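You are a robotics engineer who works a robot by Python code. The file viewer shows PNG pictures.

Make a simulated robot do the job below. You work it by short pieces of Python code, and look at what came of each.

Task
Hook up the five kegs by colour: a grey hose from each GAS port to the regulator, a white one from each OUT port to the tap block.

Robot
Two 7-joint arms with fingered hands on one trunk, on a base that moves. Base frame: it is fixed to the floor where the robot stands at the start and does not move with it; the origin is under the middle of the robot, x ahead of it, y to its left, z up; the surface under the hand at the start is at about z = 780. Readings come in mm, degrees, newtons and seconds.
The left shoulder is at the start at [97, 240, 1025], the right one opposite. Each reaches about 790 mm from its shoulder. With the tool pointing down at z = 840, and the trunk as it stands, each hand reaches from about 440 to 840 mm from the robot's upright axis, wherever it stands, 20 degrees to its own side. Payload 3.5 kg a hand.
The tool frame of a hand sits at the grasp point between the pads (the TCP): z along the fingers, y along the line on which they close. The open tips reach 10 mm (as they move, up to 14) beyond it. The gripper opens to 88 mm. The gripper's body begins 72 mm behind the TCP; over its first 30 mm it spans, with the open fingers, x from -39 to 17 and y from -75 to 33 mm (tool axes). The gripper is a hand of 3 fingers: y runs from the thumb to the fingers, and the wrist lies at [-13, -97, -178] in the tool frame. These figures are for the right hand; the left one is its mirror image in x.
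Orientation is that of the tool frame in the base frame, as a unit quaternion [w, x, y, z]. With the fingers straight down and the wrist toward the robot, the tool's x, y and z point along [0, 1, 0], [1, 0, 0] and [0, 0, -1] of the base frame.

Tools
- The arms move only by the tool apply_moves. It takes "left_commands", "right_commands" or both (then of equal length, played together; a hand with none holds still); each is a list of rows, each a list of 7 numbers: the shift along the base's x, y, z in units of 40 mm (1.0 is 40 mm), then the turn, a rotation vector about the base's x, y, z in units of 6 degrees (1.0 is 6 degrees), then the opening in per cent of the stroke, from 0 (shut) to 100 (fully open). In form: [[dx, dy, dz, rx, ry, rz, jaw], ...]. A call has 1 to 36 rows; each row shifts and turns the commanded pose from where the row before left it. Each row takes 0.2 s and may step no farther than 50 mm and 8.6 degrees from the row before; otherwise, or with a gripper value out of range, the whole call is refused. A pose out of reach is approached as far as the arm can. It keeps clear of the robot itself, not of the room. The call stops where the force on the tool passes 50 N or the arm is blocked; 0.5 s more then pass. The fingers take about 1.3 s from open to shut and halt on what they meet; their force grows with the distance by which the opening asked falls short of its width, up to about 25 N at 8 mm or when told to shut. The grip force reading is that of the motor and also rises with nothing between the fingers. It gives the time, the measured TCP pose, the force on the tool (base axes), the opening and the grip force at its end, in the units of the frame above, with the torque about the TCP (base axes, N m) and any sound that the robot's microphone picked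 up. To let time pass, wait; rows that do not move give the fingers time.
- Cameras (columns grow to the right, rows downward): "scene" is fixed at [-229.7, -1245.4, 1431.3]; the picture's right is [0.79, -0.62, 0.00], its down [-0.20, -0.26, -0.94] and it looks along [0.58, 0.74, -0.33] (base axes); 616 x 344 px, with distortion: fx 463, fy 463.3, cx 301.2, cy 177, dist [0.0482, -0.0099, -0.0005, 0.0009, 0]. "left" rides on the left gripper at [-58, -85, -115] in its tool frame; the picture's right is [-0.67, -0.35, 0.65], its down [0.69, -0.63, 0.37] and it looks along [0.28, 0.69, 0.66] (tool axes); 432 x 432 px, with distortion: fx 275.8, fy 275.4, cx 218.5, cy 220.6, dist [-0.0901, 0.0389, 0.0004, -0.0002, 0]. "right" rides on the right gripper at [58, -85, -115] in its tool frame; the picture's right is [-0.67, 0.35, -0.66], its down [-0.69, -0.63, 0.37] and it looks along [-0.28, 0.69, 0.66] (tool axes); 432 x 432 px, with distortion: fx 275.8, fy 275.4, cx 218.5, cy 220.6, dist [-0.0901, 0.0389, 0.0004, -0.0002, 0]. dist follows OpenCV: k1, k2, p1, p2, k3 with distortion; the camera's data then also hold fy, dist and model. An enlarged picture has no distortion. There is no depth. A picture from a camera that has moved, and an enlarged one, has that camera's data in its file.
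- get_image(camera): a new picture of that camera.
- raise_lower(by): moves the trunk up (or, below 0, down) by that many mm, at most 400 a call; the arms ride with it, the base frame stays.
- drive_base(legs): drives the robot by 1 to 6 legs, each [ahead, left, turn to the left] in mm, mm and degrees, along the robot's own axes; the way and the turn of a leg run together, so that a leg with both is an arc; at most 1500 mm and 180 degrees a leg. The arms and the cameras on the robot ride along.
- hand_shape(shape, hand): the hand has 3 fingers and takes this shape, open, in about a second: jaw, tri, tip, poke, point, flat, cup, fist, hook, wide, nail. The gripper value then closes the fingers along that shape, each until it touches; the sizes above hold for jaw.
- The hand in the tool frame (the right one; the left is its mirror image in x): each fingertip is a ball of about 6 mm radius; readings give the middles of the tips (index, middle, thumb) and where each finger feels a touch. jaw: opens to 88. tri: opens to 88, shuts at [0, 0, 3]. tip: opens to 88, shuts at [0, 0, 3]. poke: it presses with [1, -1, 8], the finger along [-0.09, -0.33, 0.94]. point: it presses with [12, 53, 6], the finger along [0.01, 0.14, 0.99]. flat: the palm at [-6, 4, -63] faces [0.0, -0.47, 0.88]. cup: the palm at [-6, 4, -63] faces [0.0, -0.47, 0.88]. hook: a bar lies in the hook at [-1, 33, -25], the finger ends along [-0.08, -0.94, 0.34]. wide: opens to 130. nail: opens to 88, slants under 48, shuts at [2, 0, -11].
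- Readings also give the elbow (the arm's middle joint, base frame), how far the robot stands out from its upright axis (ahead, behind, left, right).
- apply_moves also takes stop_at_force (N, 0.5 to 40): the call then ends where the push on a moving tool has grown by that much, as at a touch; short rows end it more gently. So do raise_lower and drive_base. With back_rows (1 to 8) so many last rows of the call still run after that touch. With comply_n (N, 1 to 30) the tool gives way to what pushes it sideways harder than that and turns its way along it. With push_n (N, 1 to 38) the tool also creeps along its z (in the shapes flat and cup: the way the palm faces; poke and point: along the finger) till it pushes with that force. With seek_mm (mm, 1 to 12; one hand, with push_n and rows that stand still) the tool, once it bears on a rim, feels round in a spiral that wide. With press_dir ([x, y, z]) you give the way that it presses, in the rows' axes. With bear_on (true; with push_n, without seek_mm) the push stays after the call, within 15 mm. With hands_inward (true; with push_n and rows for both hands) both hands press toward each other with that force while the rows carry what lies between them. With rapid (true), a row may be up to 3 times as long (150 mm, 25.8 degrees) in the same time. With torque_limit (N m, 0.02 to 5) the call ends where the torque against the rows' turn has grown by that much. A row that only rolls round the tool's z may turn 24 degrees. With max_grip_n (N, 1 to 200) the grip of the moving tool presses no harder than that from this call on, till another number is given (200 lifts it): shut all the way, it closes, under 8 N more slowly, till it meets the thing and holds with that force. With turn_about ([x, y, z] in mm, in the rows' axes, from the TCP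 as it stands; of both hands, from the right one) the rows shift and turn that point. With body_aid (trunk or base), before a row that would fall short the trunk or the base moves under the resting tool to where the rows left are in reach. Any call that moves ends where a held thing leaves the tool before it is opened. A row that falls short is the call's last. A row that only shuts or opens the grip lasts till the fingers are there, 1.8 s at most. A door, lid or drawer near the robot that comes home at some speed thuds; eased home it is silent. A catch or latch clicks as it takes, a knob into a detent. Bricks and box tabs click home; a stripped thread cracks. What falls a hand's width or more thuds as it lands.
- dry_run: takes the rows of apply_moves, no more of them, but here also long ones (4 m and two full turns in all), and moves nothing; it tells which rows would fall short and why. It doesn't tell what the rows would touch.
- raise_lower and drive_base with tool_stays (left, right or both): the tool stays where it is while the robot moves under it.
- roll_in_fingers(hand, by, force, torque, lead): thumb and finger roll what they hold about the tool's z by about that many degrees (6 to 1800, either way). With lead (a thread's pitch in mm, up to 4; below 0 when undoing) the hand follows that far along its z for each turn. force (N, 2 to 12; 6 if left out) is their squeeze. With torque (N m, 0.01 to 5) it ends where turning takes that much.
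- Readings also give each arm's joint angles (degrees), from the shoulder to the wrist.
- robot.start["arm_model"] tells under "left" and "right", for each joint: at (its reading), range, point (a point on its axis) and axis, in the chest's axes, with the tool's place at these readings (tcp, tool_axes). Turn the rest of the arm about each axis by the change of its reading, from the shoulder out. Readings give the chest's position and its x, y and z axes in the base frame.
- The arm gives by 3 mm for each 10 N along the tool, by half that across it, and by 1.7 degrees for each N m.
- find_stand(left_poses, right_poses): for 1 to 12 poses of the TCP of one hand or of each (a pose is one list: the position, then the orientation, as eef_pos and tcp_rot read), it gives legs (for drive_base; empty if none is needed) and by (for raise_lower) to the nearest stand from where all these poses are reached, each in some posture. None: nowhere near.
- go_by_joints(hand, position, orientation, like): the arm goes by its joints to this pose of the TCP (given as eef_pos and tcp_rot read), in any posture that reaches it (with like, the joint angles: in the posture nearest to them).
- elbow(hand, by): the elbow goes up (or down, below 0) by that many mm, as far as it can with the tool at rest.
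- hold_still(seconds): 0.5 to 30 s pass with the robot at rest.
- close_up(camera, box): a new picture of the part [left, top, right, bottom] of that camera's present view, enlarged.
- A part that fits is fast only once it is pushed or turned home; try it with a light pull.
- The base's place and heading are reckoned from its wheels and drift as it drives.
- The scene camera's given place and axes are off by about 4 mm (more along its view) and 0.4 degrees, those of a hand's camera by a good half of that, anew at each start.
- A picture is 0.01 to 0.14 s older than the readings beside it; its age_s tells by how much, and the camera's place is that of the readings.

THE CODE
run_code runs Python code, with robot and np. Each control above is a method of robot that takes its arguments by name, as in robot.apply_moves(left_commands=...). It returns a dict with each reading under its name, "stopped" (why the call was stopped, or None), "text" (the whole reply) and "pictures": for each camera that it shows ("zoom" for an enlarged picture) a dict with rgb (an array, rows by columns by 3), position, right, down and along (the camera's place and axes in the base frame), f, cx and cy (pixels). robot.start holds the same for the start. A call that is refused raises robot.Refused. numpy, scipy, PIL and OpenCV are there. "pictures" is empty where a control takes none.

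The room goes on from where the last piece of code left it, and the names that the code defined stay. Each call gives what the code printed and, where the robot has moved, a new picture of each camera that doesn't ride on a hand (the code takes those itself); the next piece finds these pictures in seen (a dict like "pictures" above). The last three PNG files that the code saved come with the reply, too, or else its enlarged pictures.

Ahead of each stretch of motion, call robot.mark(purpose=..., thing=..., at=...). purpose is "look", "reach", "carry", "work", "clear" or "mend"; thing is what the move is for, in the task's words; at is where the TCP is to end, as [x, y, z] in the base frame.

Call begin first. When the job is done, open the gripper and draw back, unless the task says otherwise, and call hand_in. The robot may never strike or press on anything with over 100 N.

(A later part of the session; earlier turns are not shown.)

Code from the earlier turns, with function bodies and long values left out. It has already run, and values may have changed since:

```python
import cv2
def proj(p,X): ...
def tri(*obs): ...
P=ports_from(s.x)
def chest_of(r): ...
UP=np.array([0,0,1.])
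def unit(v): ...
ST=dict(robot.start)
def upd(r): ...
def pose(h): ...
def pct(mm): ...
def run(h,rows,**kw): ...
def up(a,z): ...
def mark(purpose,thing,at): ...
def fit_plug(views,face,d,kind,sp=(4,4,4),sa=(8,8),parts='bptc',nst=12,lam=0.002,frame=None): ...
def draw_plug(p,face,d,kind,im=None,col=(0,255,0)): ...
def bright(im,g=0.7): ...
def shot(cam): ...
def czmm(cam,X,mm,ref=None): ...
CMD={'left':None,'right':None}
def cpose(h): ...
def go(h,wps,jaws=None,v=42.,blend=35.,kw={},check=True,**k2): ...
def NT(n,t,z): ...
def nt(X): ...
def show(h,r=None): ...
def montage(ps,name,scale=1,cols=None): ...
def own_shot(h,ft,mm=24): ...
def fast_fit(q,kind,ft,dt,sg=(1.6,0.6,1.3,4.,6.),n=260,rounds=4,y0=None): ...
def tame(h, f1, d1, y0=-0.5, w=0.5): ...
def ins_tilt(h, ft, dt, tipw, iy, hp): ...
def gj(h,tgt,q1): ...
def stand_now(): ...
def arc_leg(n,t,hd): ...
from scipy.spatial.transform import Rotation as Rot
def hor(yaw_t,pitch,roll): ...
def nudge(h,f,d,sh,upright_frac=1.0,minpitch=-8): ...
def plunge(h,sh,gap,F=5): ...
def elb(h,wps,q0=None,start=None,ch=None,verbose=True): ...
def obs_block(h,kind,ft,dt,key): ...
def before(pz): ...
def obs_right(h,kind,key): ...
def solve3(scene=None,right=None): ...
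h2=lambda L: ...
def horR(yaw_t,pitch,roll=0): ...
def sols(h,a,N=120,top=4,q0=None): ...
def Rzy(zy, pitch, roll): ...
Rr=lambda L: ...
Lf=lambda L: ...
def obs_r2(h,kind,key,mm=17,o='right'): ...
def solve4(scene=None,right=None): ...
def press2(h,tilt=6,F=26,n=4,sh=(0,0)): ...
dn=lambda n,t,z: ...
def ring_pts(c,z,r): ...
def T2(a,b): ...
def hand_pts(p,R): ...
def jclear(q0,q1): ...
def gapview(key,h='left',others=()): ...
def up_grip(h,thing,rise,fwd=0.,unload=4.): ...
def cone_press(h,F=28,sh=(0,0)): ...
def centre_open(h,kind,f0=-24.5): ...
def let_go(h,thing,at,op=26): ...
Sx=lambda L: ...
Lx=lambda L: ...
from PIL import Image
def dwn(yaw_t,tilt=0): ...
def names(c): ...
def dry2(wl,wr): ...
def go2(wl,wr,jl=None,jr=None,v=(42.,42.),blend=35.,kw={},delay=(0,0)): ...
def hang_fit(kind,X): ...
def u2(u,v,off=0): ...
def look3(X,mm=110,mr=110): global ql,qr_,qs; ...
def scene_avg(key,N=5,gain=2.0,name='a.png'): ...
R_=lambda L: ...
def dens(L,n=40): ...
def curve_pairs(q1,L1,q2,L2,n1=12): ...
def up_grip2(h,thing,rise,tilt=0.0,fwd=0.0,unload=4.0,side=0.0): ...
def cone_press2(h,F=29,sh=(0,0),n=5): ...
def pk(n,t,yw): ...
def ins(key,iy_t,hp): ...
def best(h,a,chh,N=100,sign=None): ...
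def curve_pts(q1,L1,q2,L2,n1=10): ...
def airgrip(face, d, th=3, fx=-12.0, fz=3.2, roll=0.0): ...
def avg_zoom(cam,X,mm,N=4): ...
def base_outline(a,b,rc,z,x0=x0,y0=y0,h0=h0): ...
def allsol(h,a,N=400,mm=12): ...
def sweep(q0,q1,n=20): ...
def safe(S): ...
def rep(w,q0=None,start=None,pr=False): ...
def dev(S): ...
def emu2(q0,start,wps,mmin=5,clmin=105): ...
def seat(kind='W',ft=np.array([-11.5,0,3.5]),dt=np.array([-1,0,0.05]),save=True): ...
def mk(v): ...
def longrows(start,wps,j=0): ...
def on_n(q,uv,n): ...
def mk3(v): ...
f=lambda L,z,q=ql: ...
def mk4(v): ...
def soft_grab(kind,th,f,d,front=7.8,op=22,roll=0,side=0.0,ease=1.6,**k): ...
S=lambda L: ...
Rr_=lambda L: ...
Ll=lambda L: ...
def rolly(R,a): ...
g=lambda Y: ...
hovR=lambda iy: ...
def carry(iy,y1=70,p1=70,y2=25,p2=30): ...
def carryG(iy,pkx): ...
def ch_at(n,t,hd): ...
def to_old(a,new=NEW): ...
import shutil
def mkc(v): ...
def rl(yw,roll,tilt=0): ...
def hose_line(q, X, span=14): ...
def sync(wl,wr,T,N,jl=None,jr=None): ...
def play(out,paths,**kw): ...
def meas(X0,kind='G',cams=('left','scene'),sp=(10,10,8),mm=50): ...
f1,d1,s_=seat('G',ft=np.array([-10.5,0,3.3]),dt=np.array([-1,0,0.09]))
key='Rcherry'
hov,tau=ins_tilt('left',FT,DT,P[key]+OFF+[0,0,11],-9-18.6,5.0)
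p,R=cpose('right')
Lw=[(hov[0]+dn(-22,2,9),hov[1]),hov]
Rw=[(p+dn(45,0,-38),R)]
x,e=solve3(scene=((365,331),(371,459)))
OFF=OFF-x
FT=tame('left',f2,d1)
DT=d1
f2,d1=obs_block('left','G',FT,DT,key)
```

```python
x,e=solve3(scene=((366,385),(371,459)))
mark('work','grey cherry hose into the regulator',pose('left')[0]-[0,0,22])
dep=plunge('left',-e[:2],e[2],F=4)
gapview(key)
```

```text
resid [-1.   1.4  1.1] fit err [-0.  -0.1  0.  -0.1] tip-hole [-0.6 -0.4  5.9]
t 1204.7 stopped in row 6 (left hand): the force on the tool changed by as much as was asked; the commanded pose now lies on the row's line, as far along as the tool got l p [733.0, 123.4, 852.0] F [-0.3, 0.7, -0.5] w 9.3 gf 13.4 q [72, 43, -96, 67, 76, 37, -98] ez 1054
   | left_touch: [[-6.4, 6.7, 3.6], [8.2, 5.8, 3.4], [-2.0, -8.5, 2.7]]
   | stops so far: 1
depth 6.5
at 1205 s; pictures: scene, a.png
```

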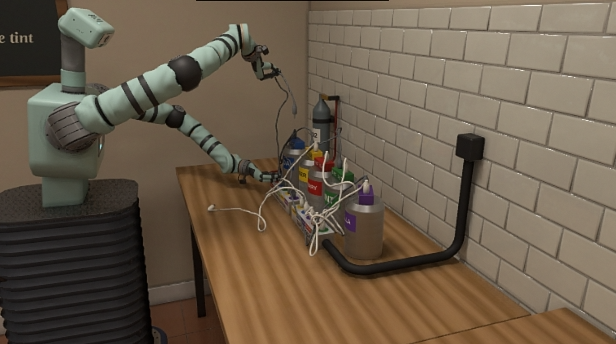

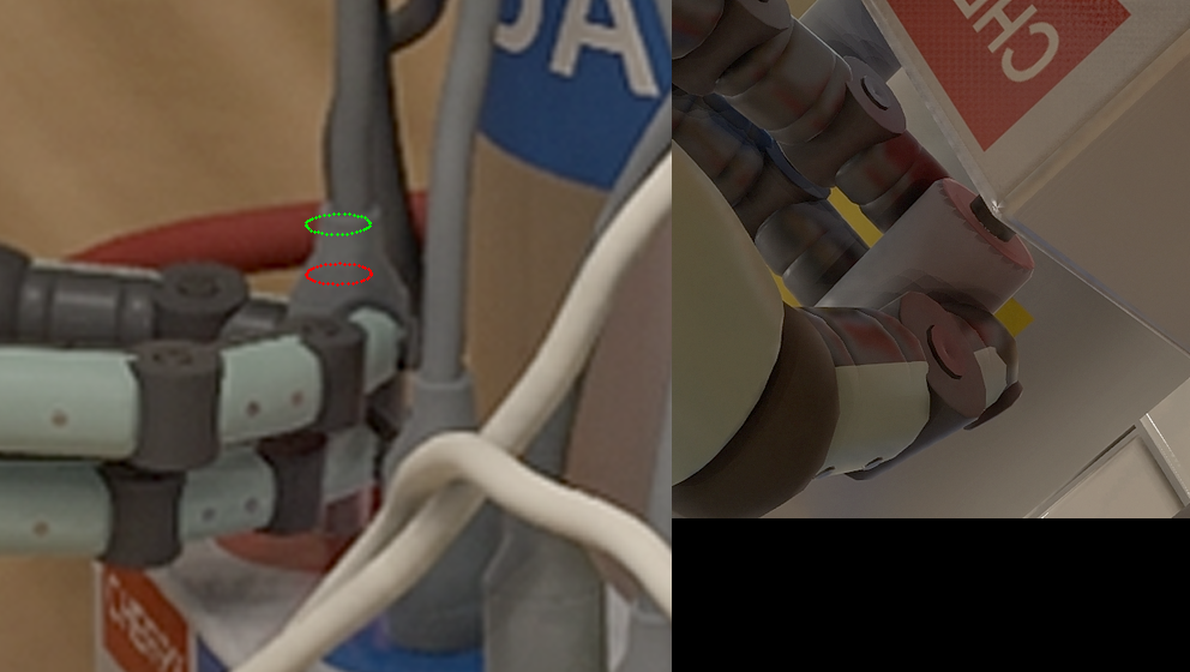

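```python
b_=-0.8*unit(np.r_[pose('left')[1][:2,2],0])
ok=press2('left',tilt=3.0,F=14,n=3,sh=b_[:2]); print(ok)
gapview(key); print('pitch',np.degrees(np.arcsin(-pose('left')[1][2,2])))
```

```text
t 1206.7  l p [731.8, 124.0, 844.7] F [0.6, -0.3, 12.0] w 7.4 gf 25.1 q [72, 42, -97, 66, 76, 36, -94] ez 1058
   | left_touch: [[-5.9, 6.4, 2.9], [10.0, 7.0, 3.4], [2.3, -8.1, 2.7]]
   | stops so far: 1
False
pitch 6.3980521526533884
at 1207 s; pictures: scene, a.png
```

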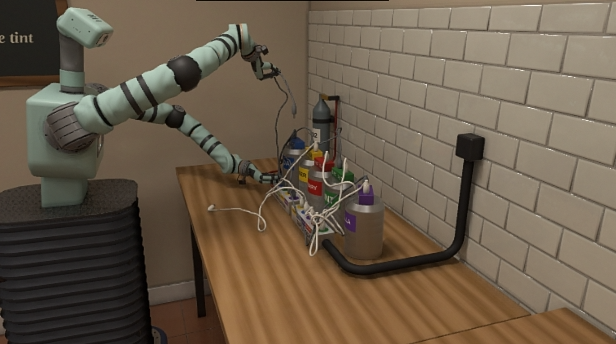

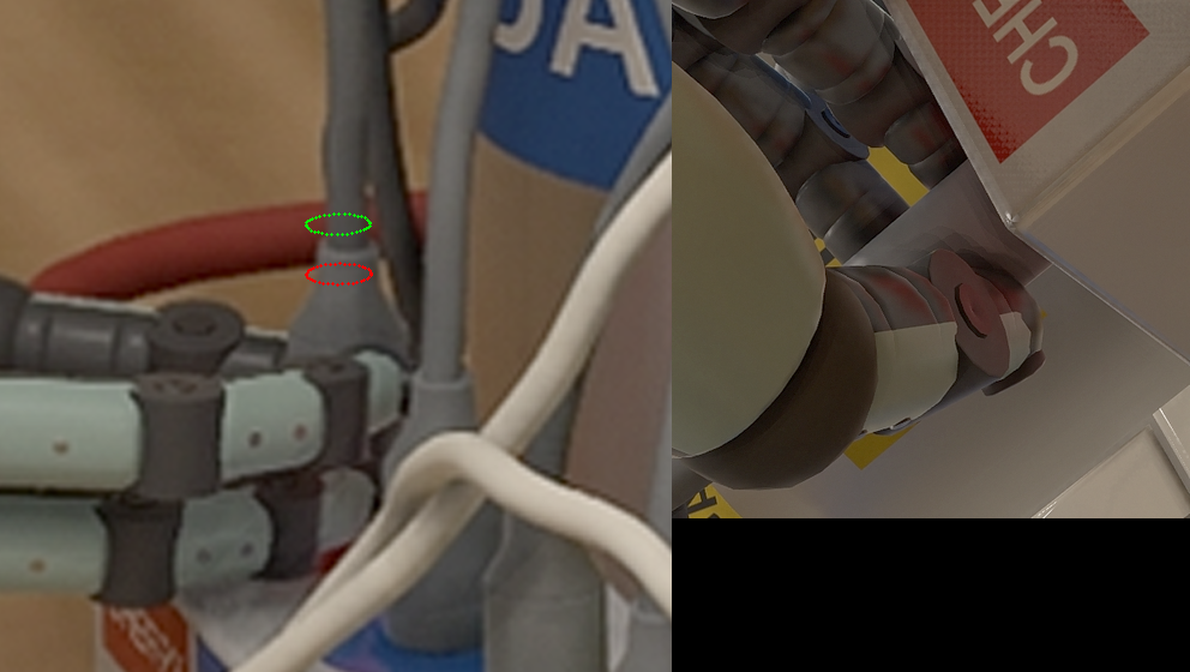

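```python
up_grip2('left','grey cherry hose into the regulator',20,tilt=2.0,fwd=1.2)
run('left',[[0,0,0.04,0,0,0,pct(18)]]); CMD['left']=None
p,R=pose('left'); Xf=P[key]+OFF-x+[0,0,3.5]; ft0=(Xf-p)@R; dt0=(-UP)@R; print(ft0.round(1),dt0.round(2),'axis at x=0',(ft0-dt0*ft0[0]/dt0[0]).round(1))
q=own_shot('left',ft0+[14,0,0]); f3,d3,im,sc,inl=fast_fit(q,'G',ft0,dt0,sg=(1.5,0.8,1.3,1.0,1.0),n=120,rounds=2)
montage([im,bright(czmm('right',p,25)['rgb'])],'b.png',1.5); gapview(key)
```

```text
t 1208.2  l p [731.9, 123.8, 863.0] F [0.4, 0.0, -0.9] w 21.2 gf 0.0 q [74, 46, -96, 71, 80, 30, -94] ez 1073
   | stops so far: 1
rose [ 0.1 -0.2 18.3] pitch 8.9
t 1208.8  l p [734.0, 122.5, 864.7] F [-0.6, 0.3, 0.6] w 18.3 gf 0.0 q [74, 46, -96, 71, 80, 30, -94] ez 1073
   | stops so far: 1
[-30.5   0.8   5.4] [-0.99  0.05  0.15] axis at x=0 [ 0.  -0.7  0.6]
inhand [-29.32   4.32   6.67] yaw 4.0 pitch 9.9 z0 1.5 y0 2.2 sc 0.196 [0.64]
at 1209 s; pictures: scene, b.png, a.png
```

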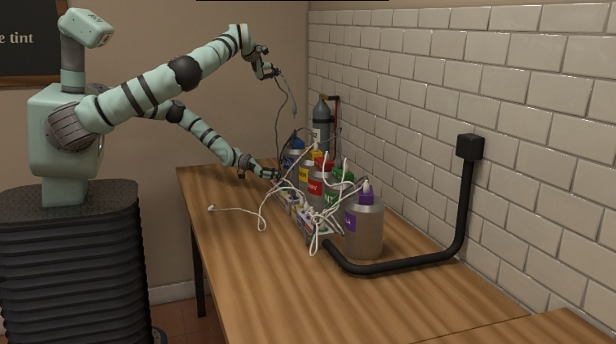

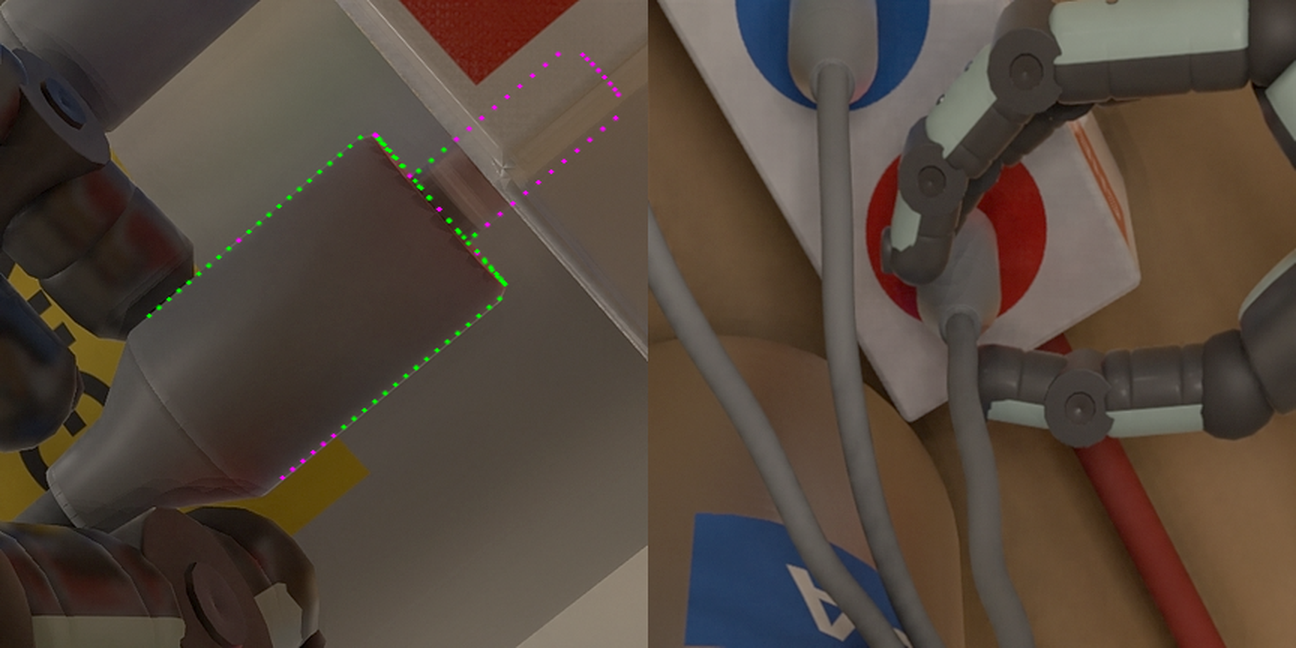

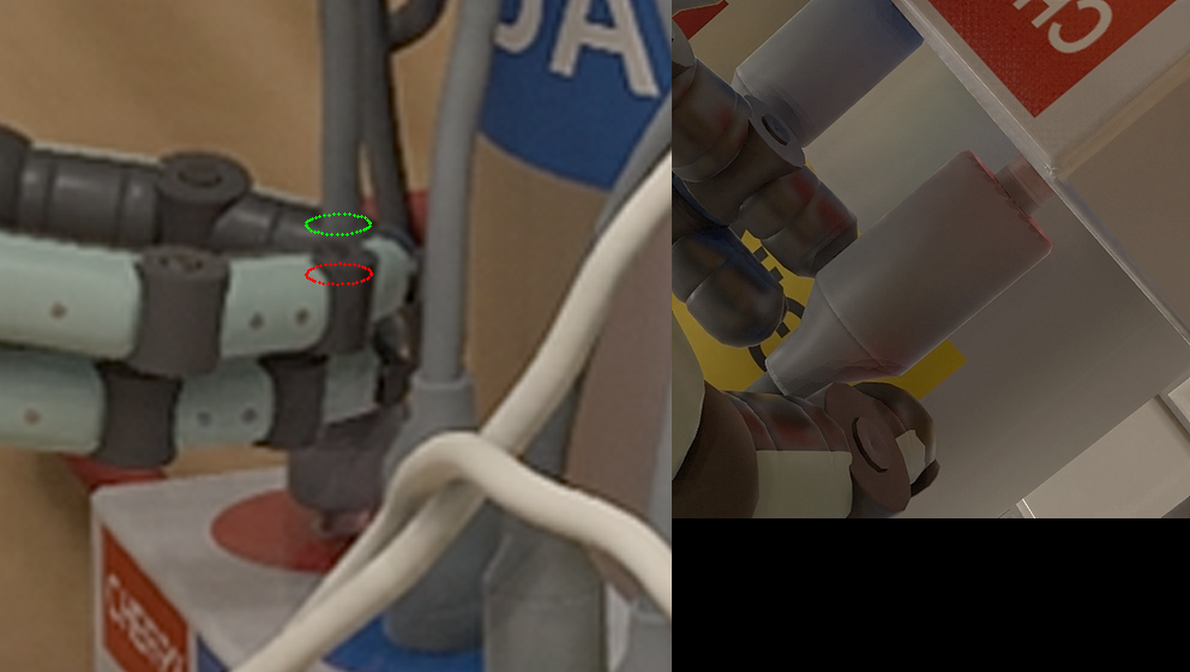

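```python
p,R=pose('left'); d_=-1.0*R[:,2]+[0,0,2.4]
run('left',[[*(d_/40).tolist(),0,0,0,pct(18)]]); CMD['left']=None
ok=cone_press2('left',F=29); print('snap',ok)
gapview(key)
```

```text
t 1209.4  l p [731.8, 124.1, 866.9] F [-0.1, -0.5, 0.2] w 21.0 gf 0.0 q [75, 46, -95, 72, 81, 29, -94] ez 1073
   | stops so far: 1
t 1210.7  l p [731.5, 124.4, 866.7] F [-2.0, -1.7, -0.9] w 4.0 gf 17.7 q [74, 46, -95, 72, 81, 29, -95] ez 1073
   | left_touch: [-, -, [-2.0, -6.3, 4.0]]
   | stops so far: 1
t 1212.5  l p [730.4, 123.3, 859.8] F [-2.2, 0.7, 28.8] w 0.8 gf 25.3 q [74, 44, -96, 68, 77, 32, -93] ez 1068
   | left_touch: [[-3.9, 7.5, 2.6], [5.8, 3.1, 4.5], [2.6, -6.4, 2.7]]
   | heard: snap
   | stops so far: 1
snap True
at 1213 s; pictures: scene, a.png
```

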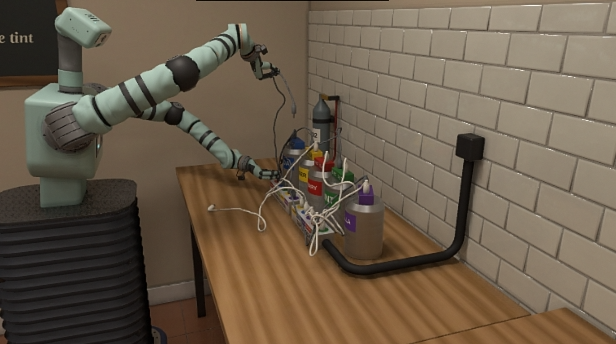

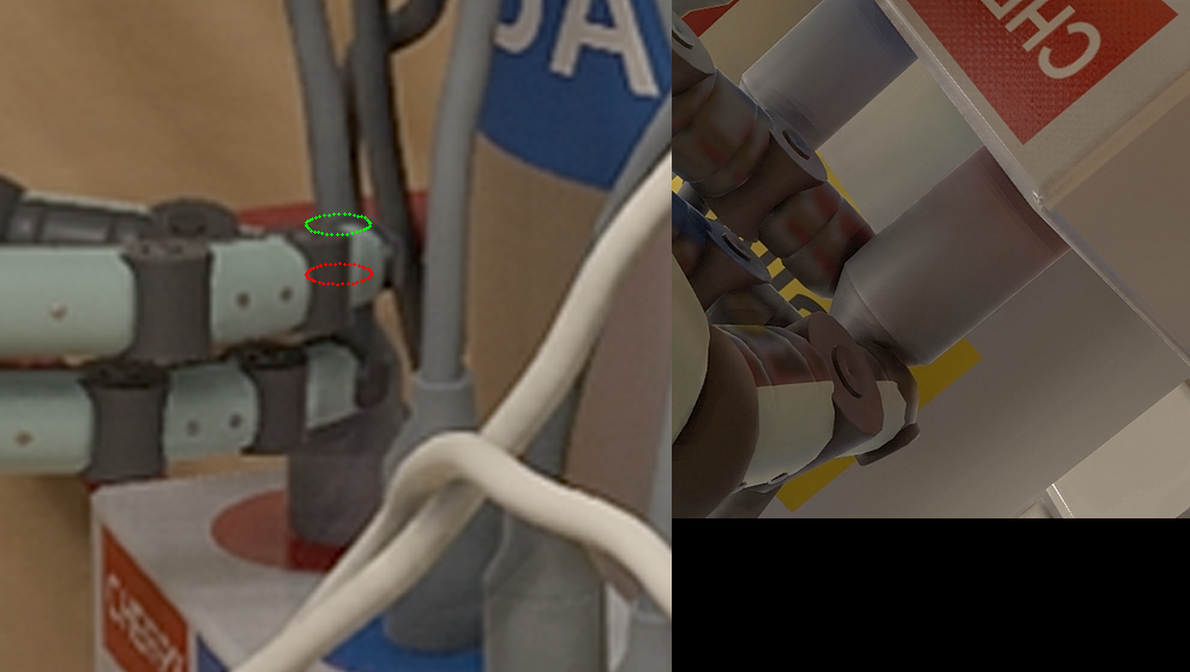

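```python
qs=czmm('scene',NT(710,180,1080),150); qr_=shot('right')
Image.fromarray(bright(qs['rgb'])).resize((1232,692),Image.LANCZOS).save('a.png')
Image.fromarray(bright(qr_['rgb'])).resize((1000,1000),Image.LANCZOS).save('b.png')
print(nt(pose('right')[0]).round(),nt(P['Gcherry']).round(1), proj(qr_,P['Gcherry'][None])*1000/432, proj(qs,P['Gcherry'][None])*2)
```

```text
[ 640.  286. 1250.] [746.4 141.2 974.6] [[103.73  -3.79]] [[720.31 586.79]]
at 1214 s; pictures: a.png, b.png
```

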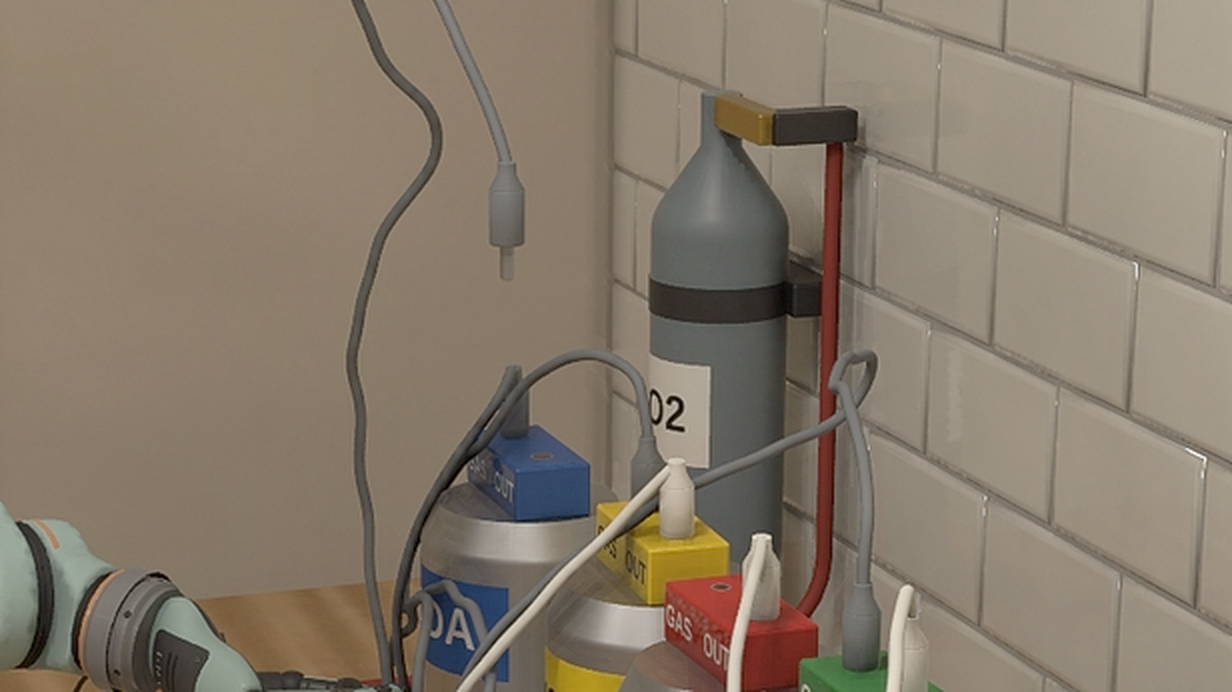

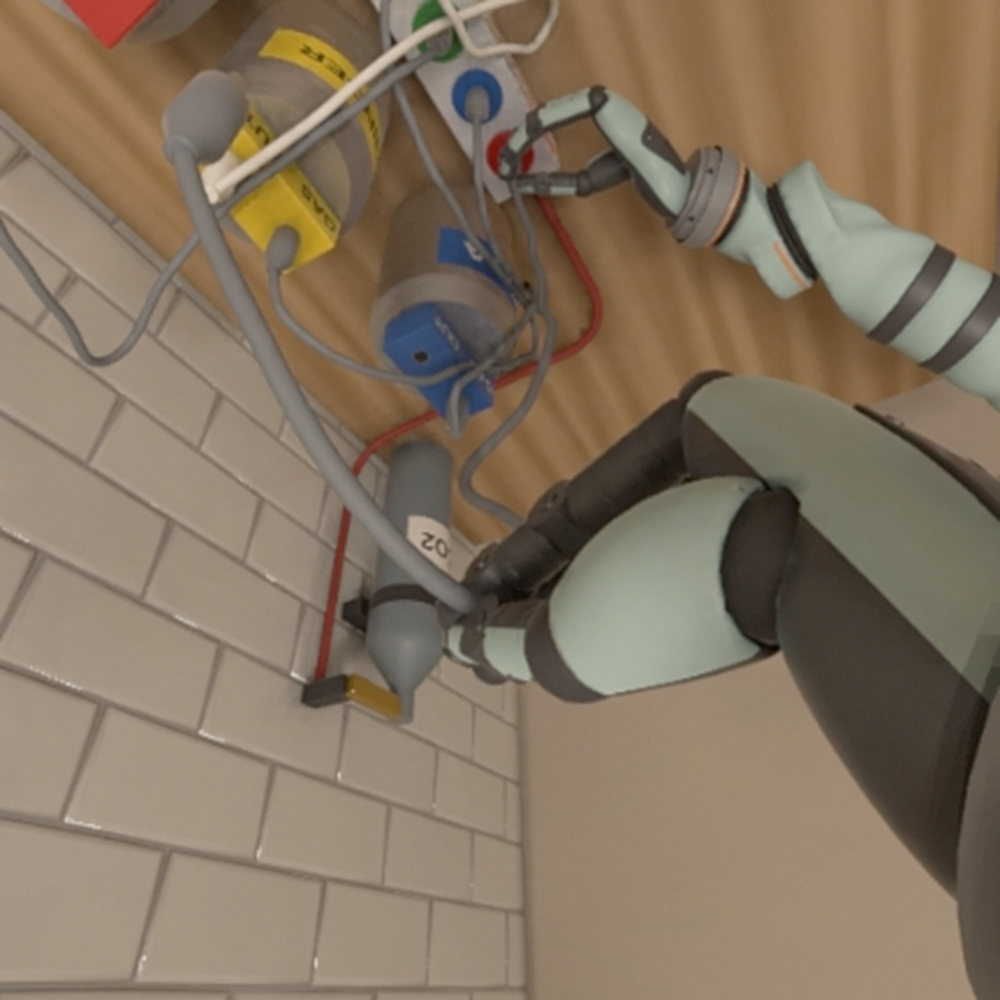

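```python
Xn,e=tri((qs,(507/2,163/2)),(qr_,(180*.432,150*.432))); print(nt(Xn).round(1),e, nt(Xn)-nt(pose('right')[0]))
offp=Xn-[0,0,35.5]-pose('right')[0]
ch=chest_of(ST); qnow=np.array(ST['left_joint angles']); cur=up(pose('left'),14)
HO=NT(690,140,1016)
pR=HO-offp; print('right to',nt(pR).round(), 'dist to Rcherry',np.linalg.norm(pR-P['Rcherry']-[0,0,35]).round())
Rr0=cpose('right')[1]
elb('right',[(pR,Rr0),(pR+dn(45,0,-35),Rr0)])
for iy in(-5,5,15):
    Rl=hor(iy,1.0,0); pl=HO-Rl@np.array([-10.5,-0.5,2.8]); h_=up(ins('Gcherry',iy,1),11)
    W=[(cur[0]-60*cur[1][:,2]+[0,0,12],cur[1]),(NT(560,300,985),hor(iy*0.3,6,0)),(NT(600,165,1025),Rl),(pl-28*Rl[:,2],Rl),(pl,Rl),h_,up(h_,-28)]
    print(iy); elb('left',W,start=cur)
```

```text
[ 662.3  185.4 1160.1] [0.2, 0.2] [  22.59 -100.87  -89.74]
right to [ 667.  241. 1141.] dist to Rcherry 297.0
  end [  98.   22.  -57.   40.   97.  -62. -135.] elbow [ 316.   32. 1174.] min clear 394 min ez 1174 err 0.2 margin 37
  end [ 101.   23.  -67.   40.  105.  -57. -136.] elbow [ 315.   30. 1188.] min clear 408 min ez 1188 err 0.2 margin 36
  end [ 101.   23.  -66.   40.  104.  -58. -136.] elbow [ 315.   30. 1187.] min clear 407 min ez 1187 err 0.2 margin 36
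  end [ 103.   24.  -72.   40.  109.  -55. -137.] elbow [ 315.   29. 1194.] min clear 415 min ez 1194 err 0.2 margin 35
-5
  end [ 90.   8. -85.  26.  74.  16. -77.] elbow [ 322.  408. 1093.] min clear 141 min ez 1063 err 165.1 margin 2
  end [ 89.   8. -86.   4.  80.  15. -81.] elbow [ 321.  409. 1089.] min clear 141 min ez 1075 err 188.9 margin 2
  end [ 89.   4. -93.   8.  70.  16. -65.] elbow [ 314.  393. 1082.] min clear 141 min ez 1075 err 90.2 margin 6
  end [ 90.   8. -87.  25.  77.  17. -78.] elbow [ 322.  408. 1094.] min clear 141 min ez 1077 err 171.4 margin 2
5
  end [  87.   -1.  -66.   14.   89.   12. -107.] elbow [ 303.  369. 1081.] min clear 141 min ez 1063 err 20.4 margin 2
  end [ 92.  -4. -71.   5.  71.  15. -85.] elbow [ 297.  350. 1097.] min clear 141 min ez 1075 err 45.3 margin 2
  end [ 92.  -4. -71.   5.  71.  15. -85.] elbow [ 297.  350. 1097.] min clear 141 min ez 1075 err 45.3 margin 3
  end [  90.    0.  -94.    4.  125.   17. -117.] elbow [ 306.  373. 1084.] min clear 141 min ez 1077 err 179.2 margin 2
15
  end [  85.   -3.  -57.   17.  127.   21. -170.] elbow [ 298.  365. 1072.] min clear 141 min ez 1063 err 54.5 margin 2
  end [  85.   -3.  -60.   17.  129.   22. -170.] elbow [ 299.  365. 1073.] min clear 141 min ez 1073 err 95.9 margin 2
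  end [  88.   -7.  -74.   17.  140.   25. -157.] elbow [ 286.  343. 1074.] min clear 141 min ez 1074 err 55.8 margin 2
  end [  91.   -2.  -88.    8.  148.   25. -149.] elbow [ 301.  362. 1086.] min clear 141 min ez 1077 err 96.1 margin 2
at 1214 s; pictures: none, as the robot has not moved
```

```python
ch_now=chest_of(ST); s0,h0=stand_now()
for st in[(8,290,-12),(8,260,-12),(8,290,-17),(8,320,-17),(8,240,-6)]:
    c_=ch_at(*st); print(st)
    print('  L Gch',best('left',up(ins('Gcherry',0,1),-10),c_)); print('  L Gch15',best('left',up(ins('Gcherry',15,1),-10),c_))
    print('  R    ',best('right',(NT(712,241,1106),Rr0),c_))
    print('  L Oso',best('left',up(ins('Osoda',0,0),11),c_))
```

```text
(8, 290, -12)
  L Gch  [88, 27, -90, 60, -19, -36, 47] m50 c234 | [88, 27, -91, 60, 142, 36, -150] m22 c234 |
  L Gch15  [89, 19, -90, 54, 1, -53, 40] m42 c234 | [64, 1, -24, 53, 132, 34, 148] m24 c208 |
  R      [100, 19, -61, 49, 97, -61, -131] m41 c396 | [112, 22, -90, 50, -82, 45, 19] m45 c445 |
  L Oso  [41, 36, -12, 87, 59, -27, -90] m57 c174 | [81, 66, -90, 89, 118, 30, -126] m46 c255 |
(8, 260, -12)
  L Gch  [87, 32, -90, 66, -21, -37, 49] m55 c234 | [93, 32, -101, 66, 140, 40, -141] m24 c234 |
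  L Gch15  [88, 25, -90, 62, 1, -55, 41] m48 c234 | [60, 5, -24, 61, 138, 35, 140] m26 c191 |
  R      [107, 16, -76, 45, 108, -53, -132] m39 c422 | [112, 17, -89, 45, -83, 46, 20] m40 c444 |
  L Oso  [38, 34, -4, 87, 70, -32, -102] m57 c162 | [79, 70, -90, 89, 110, 29, -117] m54 c255 |
(8, 290, -17)
  L Gch  [84, 36, -86, 69, -16, -40, 43] m59 c234 | [92, 35, -101, 69, 143, 44, -146] m21 c234 |
  L Gch15  [88, 28, -90, 64, 4, -60, 42] m51 c234 | [59, 7, -23, 63, 134, 39, 141] m30 c188 |
  R      [105, 8, -62, 34, 105, -59, -142] m30 c405 | [113, 10, -89, 34, -74, 49, 7] m32 c435 |
  L Oso  [34, 35, -2, 92, 60, -32, -92] m52 c154 | [79, 74, -91, 94, 118, 33, -127] m45 c255 |
(8, 320, -17)
  L Gch  [87, 30, -90, 62, -15, -40, 46] m53 c234 | [92, 29, -99, 62, 146, 42, -147] m18 c234 |
  L Gch15  [89, 21, -90, 56, 4, -57, 41] m44 c234 | [63, 2, -22, 55, 129, 37, 147] m25 c204 |
  R      [98, 9, -41, 39, 88, -69, -141] m31 c377 | [112, 15, -90, 39, -73, 48, 6] m37 c439 |
  L Oso  [36, 33, -5, 92, 52, -32, -87] m52 c153 | [91, 69, -107, 93, 121, 42, -126] m40 c255 |
(8, 240, -6)
  L Gch  [88, 26, -90, 59, -28, -31, 52] m49 c234 | [92, 25, -98, 59, 136, 34, -137] m28 c234 |
  L Gch15  [89, 18, -90, 56, -3, -49, 41] m41 c234 | [64, 2, -29, 55, 139, 31, 147] m25 c209 |
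  R      [110, 26, -87, 56, 109, -47, -123] m49 c445 | [112, 26, -90, 56, -92, 45, 33] m49 c445 |
  L Oso  [48, 42, -24, 80, 79, -19, -105] m64 c208 | [78, 62, -85, 81, 100, 22, -107] m62 c255 |
at 1214 s; pictures: none, as the robot has not moved
```

```python
NEW=(8,255,-8); ch=ch_now
def to_old(a,new=None):
    new=NEW if new is None else new
    Rz=Rot.from_euler('z',h0-new[2],degrees=True).as_matrix()
    return (NT(s0[0],s0[1],0)+Rz@(a[0]-NT(new[0],new[1],0)),Rz@a[1])
def to_new(a,new=None):
    new=NEW if new is None else new
    Rz=Rot.from_euler('z',new[2]-h0,degrees=True).as_matrix()
    return (NT(new[0],new[1],0)+Rz@(a[0]-NT(s0[0],s0[1],0)),Rz@a[1])
HO=NT(688,141,1016); HO_old=to_old((HO,np.eye(3)))[0]; Rw=[(HO_old-offp,Rr0)]
for iy in(0,8):
    Rl=hor(iy,1.0,0); pl=HO-Rl@np.array([-10.5,-0.5,2.8]); pre=to_old((pl-42*Rl[:,2],Rl)); print(nt(pre[0]).round(),nt(Rw[0][0]).round())
    Lw=[(cur[0]-75*cur[1][:,2]+[0,0,14],cur[1]),(NT(545,310,985),hor(iy*0.5,6,0)),pre]
    ch=ch_now; o=emu2(qnow,cur,Lw,mmin=3,clmin=90)
    if o is None: print('none'); continue
    print(np.round(o[:3]),o[3][::3,:7].round().tolist()); q_=o[3][-1,:7]
    ch=ch_at(*NEW); h_=up(ins('Gcherry',iy,1),11); o=emu2(q_,to_new(pre),[(pl,Rl),h_,up(h_,-28)],mmin=3,clmin=90); print(None if o is None else (np.round(o[:3]),o[3][::2,:7].round().tolist()))
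ch=ch_now
```

```text
[ 603.  211. 1027.] [ 625.  316. 1141.]
[  4. 145.  12.] [[72.0, 50.0, -92.0, 79.0, 86.0, 28.0, -102.0], [71.0, 58.0, -90.0, 100.0, 113.0, 32.0, -134.0], [80.0, 58.0, -94.0, 111.0, 132.0, 48.0, -156.0], [86.0, 50.0, -94.0, 108.0, 139.0, 56.0, -164.0], [90.0, 40.0, -93.0, 98.0, 144.0, 58.0, -167.0]]
(array([  7., 227.,   7.]), [[91.0, 36.0, -92.0, 88.0, 146.0, 53.0, -165.0], [90.0, 33.0, -90.0, 77.0, 146.0, 43.0, -159.0], [89.0, 28.0, -87.0, 63.0, 144.0, 32.0, -152.0], [85.0, 26.0, -86.0, 59.0, 138.0, 31.0, -149.0]])
[ 604.  205. 1027.] [ 625.  316. 1141.]
none
at 1214 s; pictures: none, as the robot has not moved
```

```python
iy=3; Rl=hor(iy,1.0,0); pl=HO-Rl@np.array([-10.5,-0.5,2.8]); pre=to_old((pl-45*Rl[:,2],Rl))
ret=(cur[0]-95*cur[1][:,2]+[0,0,40],cur[1])
o=emu2(qnow,cur,[ret],mmin=3,clmin=90); qr0=o[3][-1,:7]; print(qr0.round(),nt(ret[0]).round())
Q,E=allsol('left',pre,N=500,mm=25); k=np.flatnonzero(Q[:,5]<0); k=k[np.argsort(Q[k,2])][::max(1,len(k)//7)]
for i in k:
    S_w=sweep(qr0,Q[i],14); print(Q[i].round().astype(int),'tcp n max %.0f z %.0f..%.0f t %.0f..%.0f'%(S_w[:,0].max(),S_w[:,2].min(),S_w[:,2].max(),S_w[:,1].min(),S_w[:,1].max()),'cam z min %.0f'%S_w[:,11].min())
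qt=Q[k[np.argmin(np.abs(Q[k,2]+80))]]; print(sweep(qr0,qt,10).round())
```

```text
[  73.   63.  -91.  104.  110.   30. -131.] [560. 364. 927.]
[ 114   28 -122   93    9  -71   74] tcp n max 601 z 841..1027 t 208..364 cam z min 889
[ 101   33 -104   93    3  -66   55] tcp n max 600 z 861..1027 t 208..364 cam z min 890
[ 86  35 -84  93  -1 -61  34] tcp n max 600 z 883..1027 t 208..364 cam z min 890
[ 72  31 -66  93  -3 -55  13] tcp n max 600 z 906..1027 t 207..364 cam z min 890
[ 66  27 -57  93  -4 -52   2] tcp n max 600 z 920..1027 t 194..364 cam z min 890
[ 60  23 -49  92  -4 -50  -9] tcp n max 600 z 927..1027 t 178..364 cam z min 890
[ 53  15 -38  92  -2 -46 -27] tcp n max 600 z 927..1027 t 155..364 cam z min 890
[ 48   5 -27  92   1 -43 -46] tcp n max 600 z 927..1032 t 133..364 cam z min 890
[[ 560.  364.  927.  403.  486.  969.  268.  695. 1113.  454.  470.  890.]
 [ 540.  320.  923.  409.  466.  975.  278.  682. 1111.  451.  442.  893.]
 [ 521.  288.  913.  414.  446.  981.  287.  669. 1110.  447.  422.  895.]
 [ 510.  267.  899.  418.  425.  988.  296.  655. 1109.  444.  407.  898.]
 [ 509.  256.  888.  420.  404.  995.  304.  641. 1108.  443.  395.  903.]
 [ 518.  250.  883.  422.  383. 1002.  311.  626. 1108.  445.  384.  910.]
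 [ 535.  247.  888.  422.  362. 1010.  318.  611. 1109.  449.  371.  919.]
 [ 557.  242.  905.  421.  342. 1018.  323.  596. 1110.  453.  354.  929.]
 [ 578.  234.  935.  419.  321. 1026.  329.  580. 1111.  459.  333.  941.]
 [ 594.  223.  976.  416.  300. 1035.  333.  564. 1113.  466.  307.  954.]
 [ 600.  208. 1027.  411.  280. 1043.  336.  548. 1115.  474.  276.  971.]]
at 1214 s; pictures: none, as the robot has not moved
```

```python
ret=(NT(545,366,965),cur[1])
let_go('left','grey cherry hose',ret[0],op=22)
p,R=cpose('left')
r=go('left',[(p-50*R[:,2],R),ret],jaws=[pct(24),pct(28)],v=40,blend=30)
gapview('Rcherry',h='right'); shutil.copy('a.png','b.png')
qt=Q[k[np.argmin(np.abs(Q[k,2]+72))]]
mark('reach','grey cherry hose plug',pl)
r=gj('left',pre,qt)
Rw=[(to_old((HO,np.eye(3)))[0]-offp,Rr0)]
r=go('right',Rw,v=22,kw=dict(max_grip_n=20))
qs=czmm('scene',NT(640,260,1000),200); Image.fromarray(bright(qs['rgb'])).resize((1232,692),Image.LANCZOS).save('a.png')
```

```text
t 1214.9  l p [731.7, 124.0, 862.4] F [0.1, 0.4, 0.5] w 23.0 gf 0.1 q [74, 46, -95, 71, 80, 29, -94] ez 1071
   | stops so far: 1
t 1216.7  l p [632.8, 174.8, 963.8] F [0.4, -0.2, 0.4] w 27.5 gf 0.0 q [79, 69, -94, 114, 121, 33, -139] ez 1150
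   | stops so far: 1
   err [-0.5  1.7 -1.2] ang 0.36 rows 6
t 1219.5  l p [634.5, 4.5, 1027.8] F [-0.1, 0.6, 0.6] w 27.6 gf 0.0 q [70, 30, -63, 96, -2, -57, 10] ez 1036
   | stops so far: 1
t 1222.3  r p [693.7, 101.0, 1139.5] F [-0.3, 0.2, -0.2] w 0.2 gf 19.8 q [113, 31, -83, 72, 98, -55, -101] ez 1254
   | stops so far: 1
   err [ 0.9  1.  -1.7] ang 0.20 rows 8
at 1223 s; pictures: scene, b.png, a.png
```

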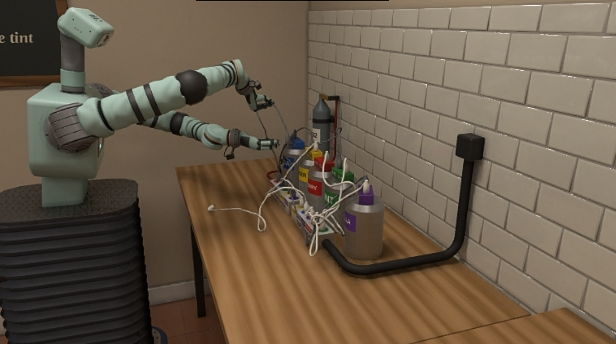

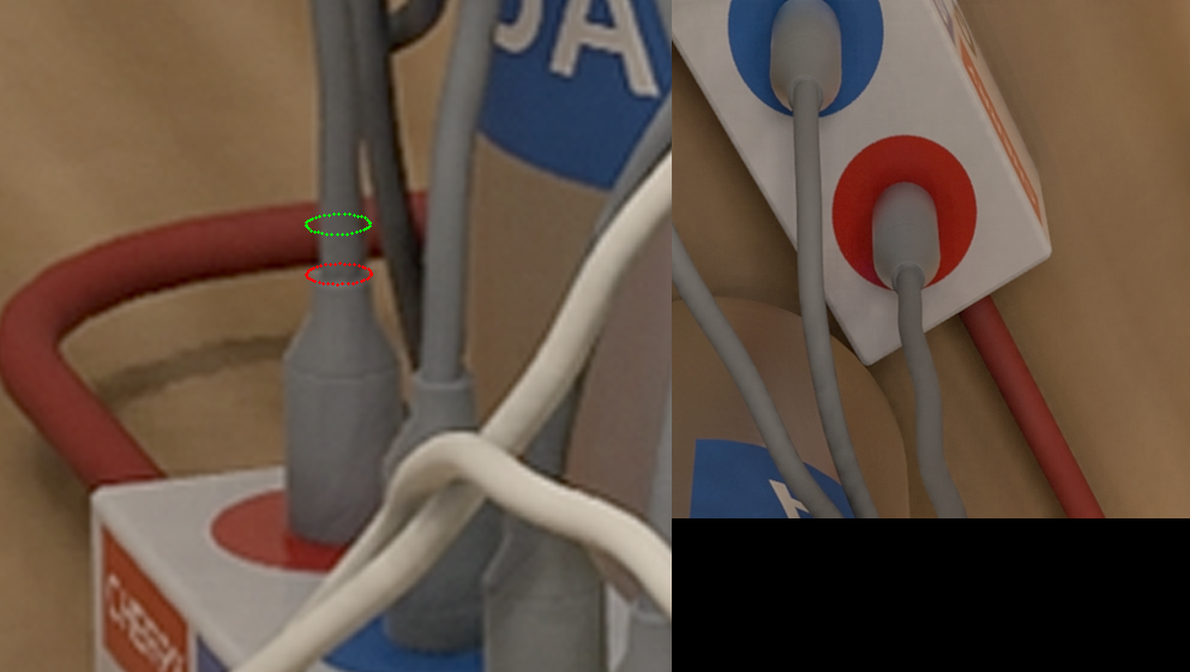

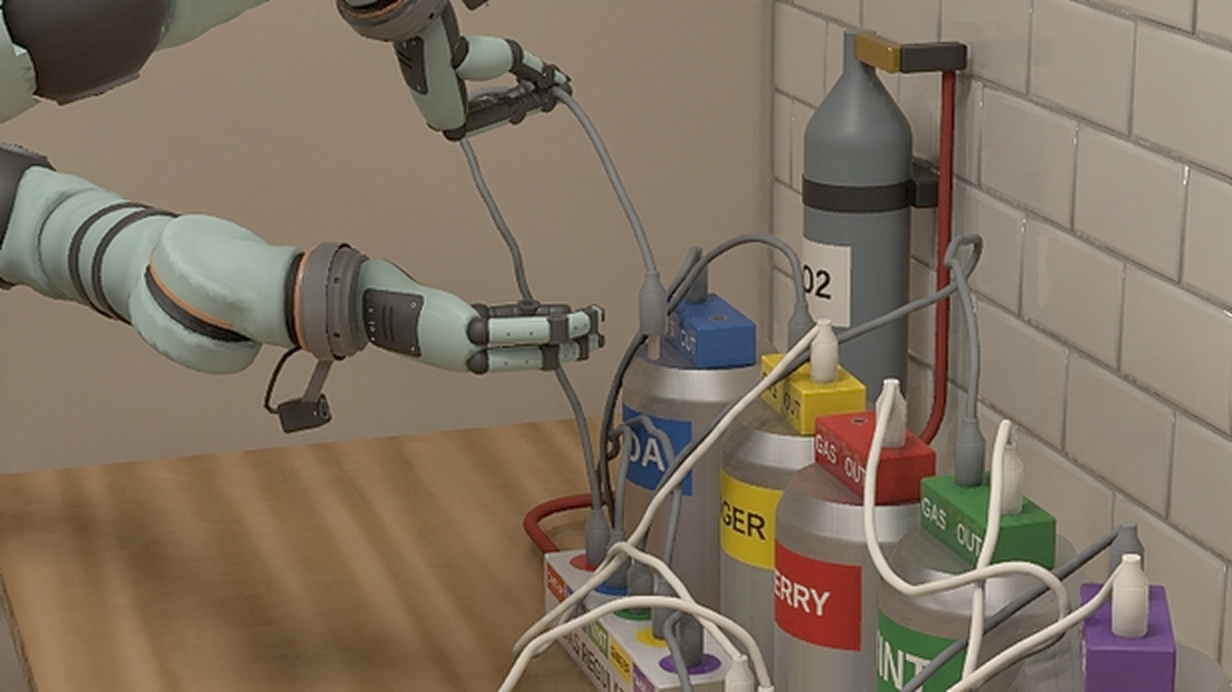

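```python
leg=arc_leg(*NEW); print(leg)
mark('carry','grey cherry hose to the cherry GAS port',pl)
r=robot.drive_base(legs=[[float(x) for x in leg]]); upd(r); CMD['left']=None; CMD['right']=None; ch=chest_of(ST); print(r['stopped'],stand_now())
show('left'); show('right'); print(nt(pose('left')[0]).round(),nt(pose('right')[0]).round())
look3(NT(715,140,1000),70,90)
```

```text
[49.169102610851674, -11.757455491025485, -4.800000000000001]
None (array([  6.64, 252.09,   0.  ]), -7.899999999999999)
t 1224.4  l p [652.0, -75.5, 1026.3] F [-0.6, 0.2, -0.1] w 27.6 gf 0.1 q [71, 30, -64, 95, -3, -57, 11] ez 1042
t 1224.4  r p [718.7, 16.4, 1139.8] F [-0.4, 0.4, 0.0] w 0.2 gf 20.0 q [113, 31, -83, 72, 98, -55, -101] ez 1254
[ 642.  136. 1026.] [ 676.  245. 1140.]
at 1226 s; pictures: scene, a.png, b.png
```

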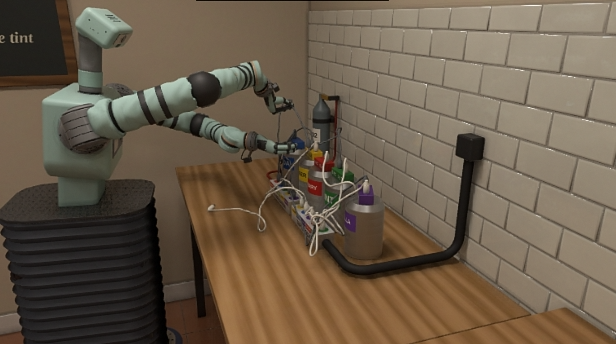

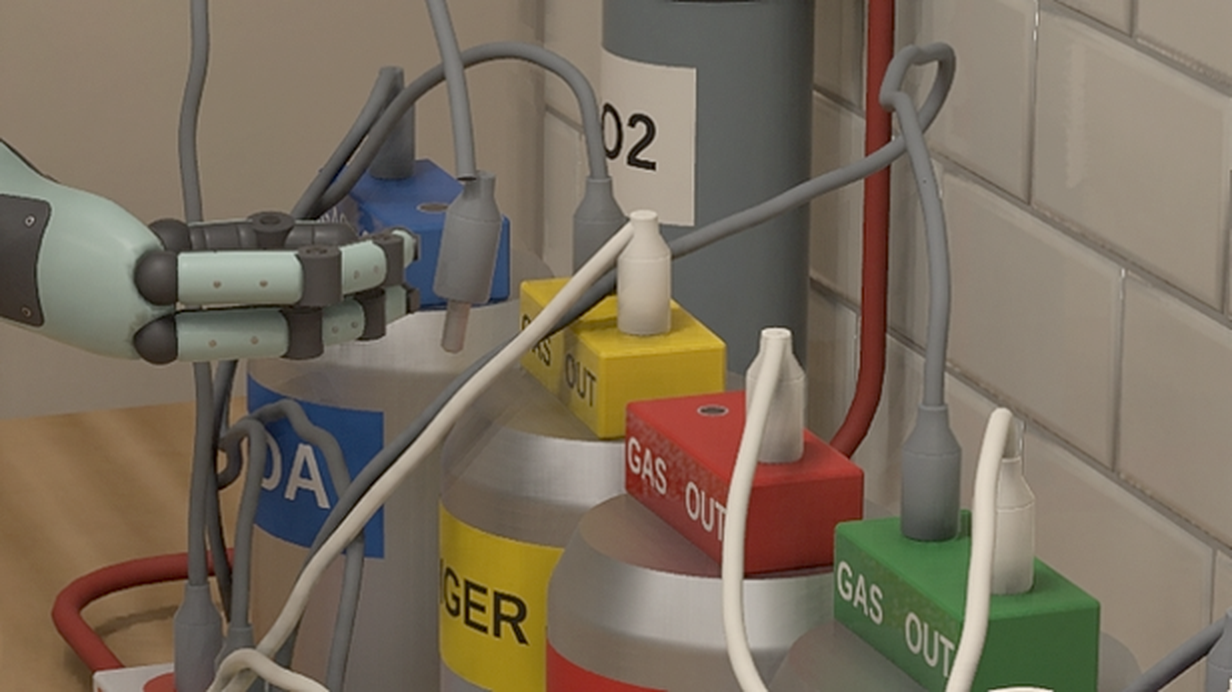

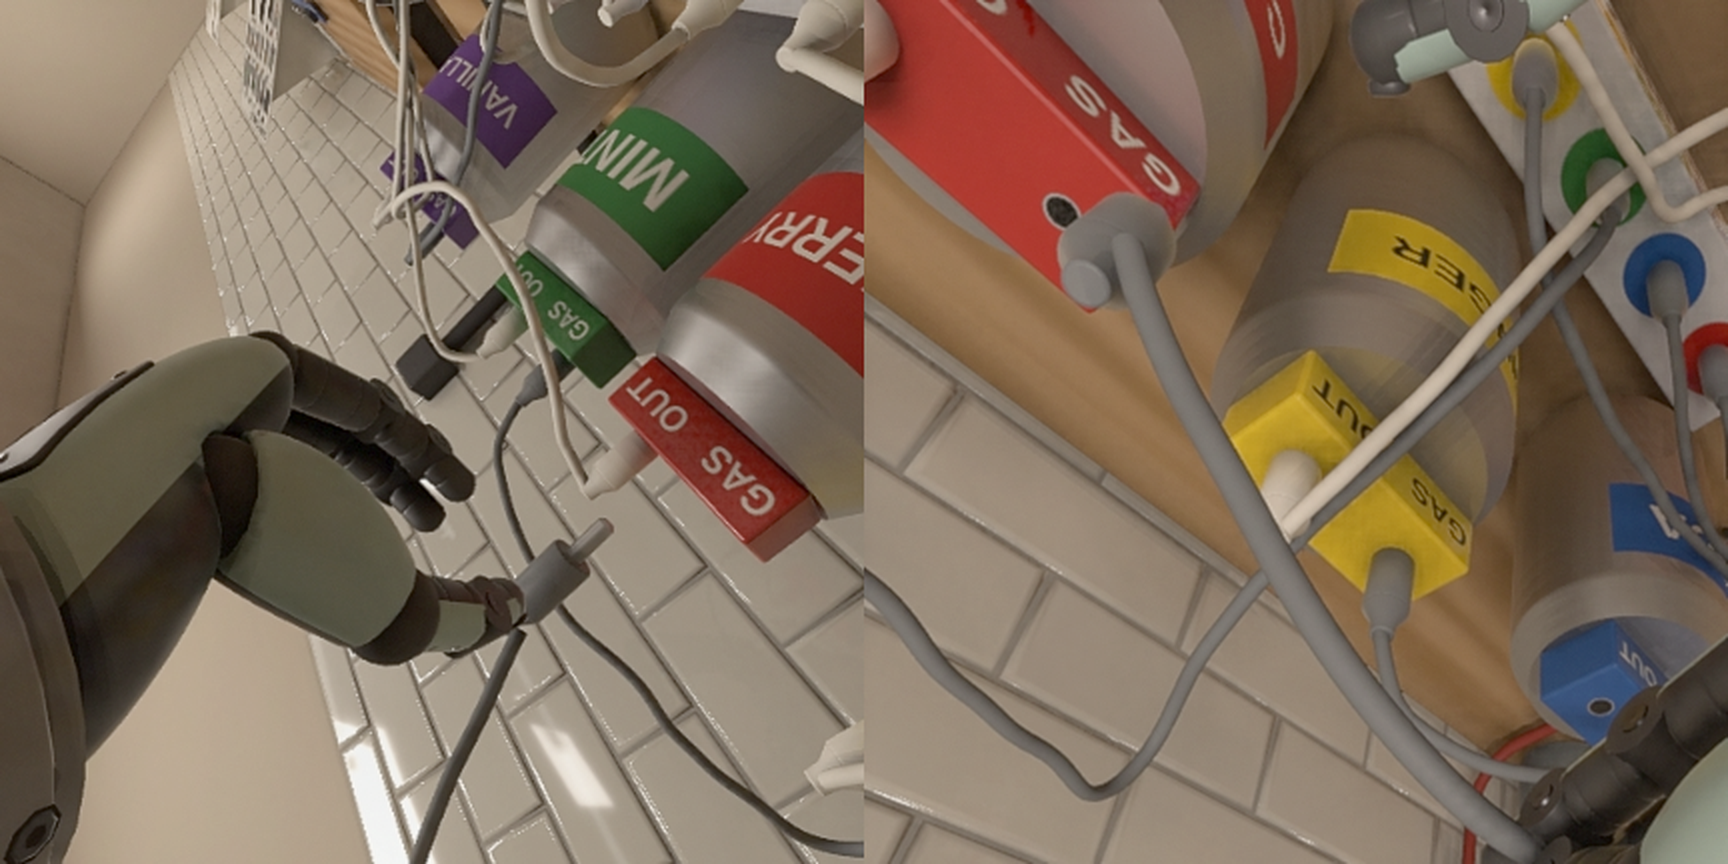

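```python
upd(robot.hold_still(seconds=5.0))
ims=[]; D={}
for k_,kind in(('Ocherry','W'),('Oginger','W')):
    X=P[k_]; vs=[czmm(c,X+[0,0,15],35) for c in('left','right')]
    fc,dd,sc=fit_plug(vs,X,-UP,kind,sp=(6,6,2),sa=(0.3,0.3)); D[k_]=fc-X; print(k_,(fc-X).round(1),round(sc,2))
    ims+= [np.array(bright(draw_plug(q_,fc,dd,kind),0.8)) for q_ in vs]
qh=czmm('right',P['Gcherry'],20); im=np.array(bright(qh['rgb'])); u=proj(qh,P['Gcherry'][None])[0]; cv2.circle(im,(int(u[0]),int(u[1])),2,(0,255,0),-1); print(u)
Image.fromarray(np.vstack([np.hstack(ims[:3]),np.hstack([ims[3],im,im])])).save('b.png')
X0=NT(690,148,1016)
vs=[czmm(c,X0+[0,0,10],40) for c in('left','right')]
fc,dd,sc=fit_plug(vs,X0,-UP,'G',sp=(8,8,5),sa=(4,4)); print(nt(fc).round(1),dd.round(3),sc)
montage([np.array(bright(draw_plug(q_,fc,dd,'G'),0.8)) for q_ in vs],'a.png',1.3)
```

```text
Ocherry [-1.9 -2.2  0.2] 0.3
Oginger [-2.1 -3.1  1.2] 0.21
[205.08 190.78]
[ 690.5  145.2 1013.5] [-0.03 -0.01 -1.  ] 0.2830033811555728
at 1233 s; pictures: scene, b.png, a.png
```

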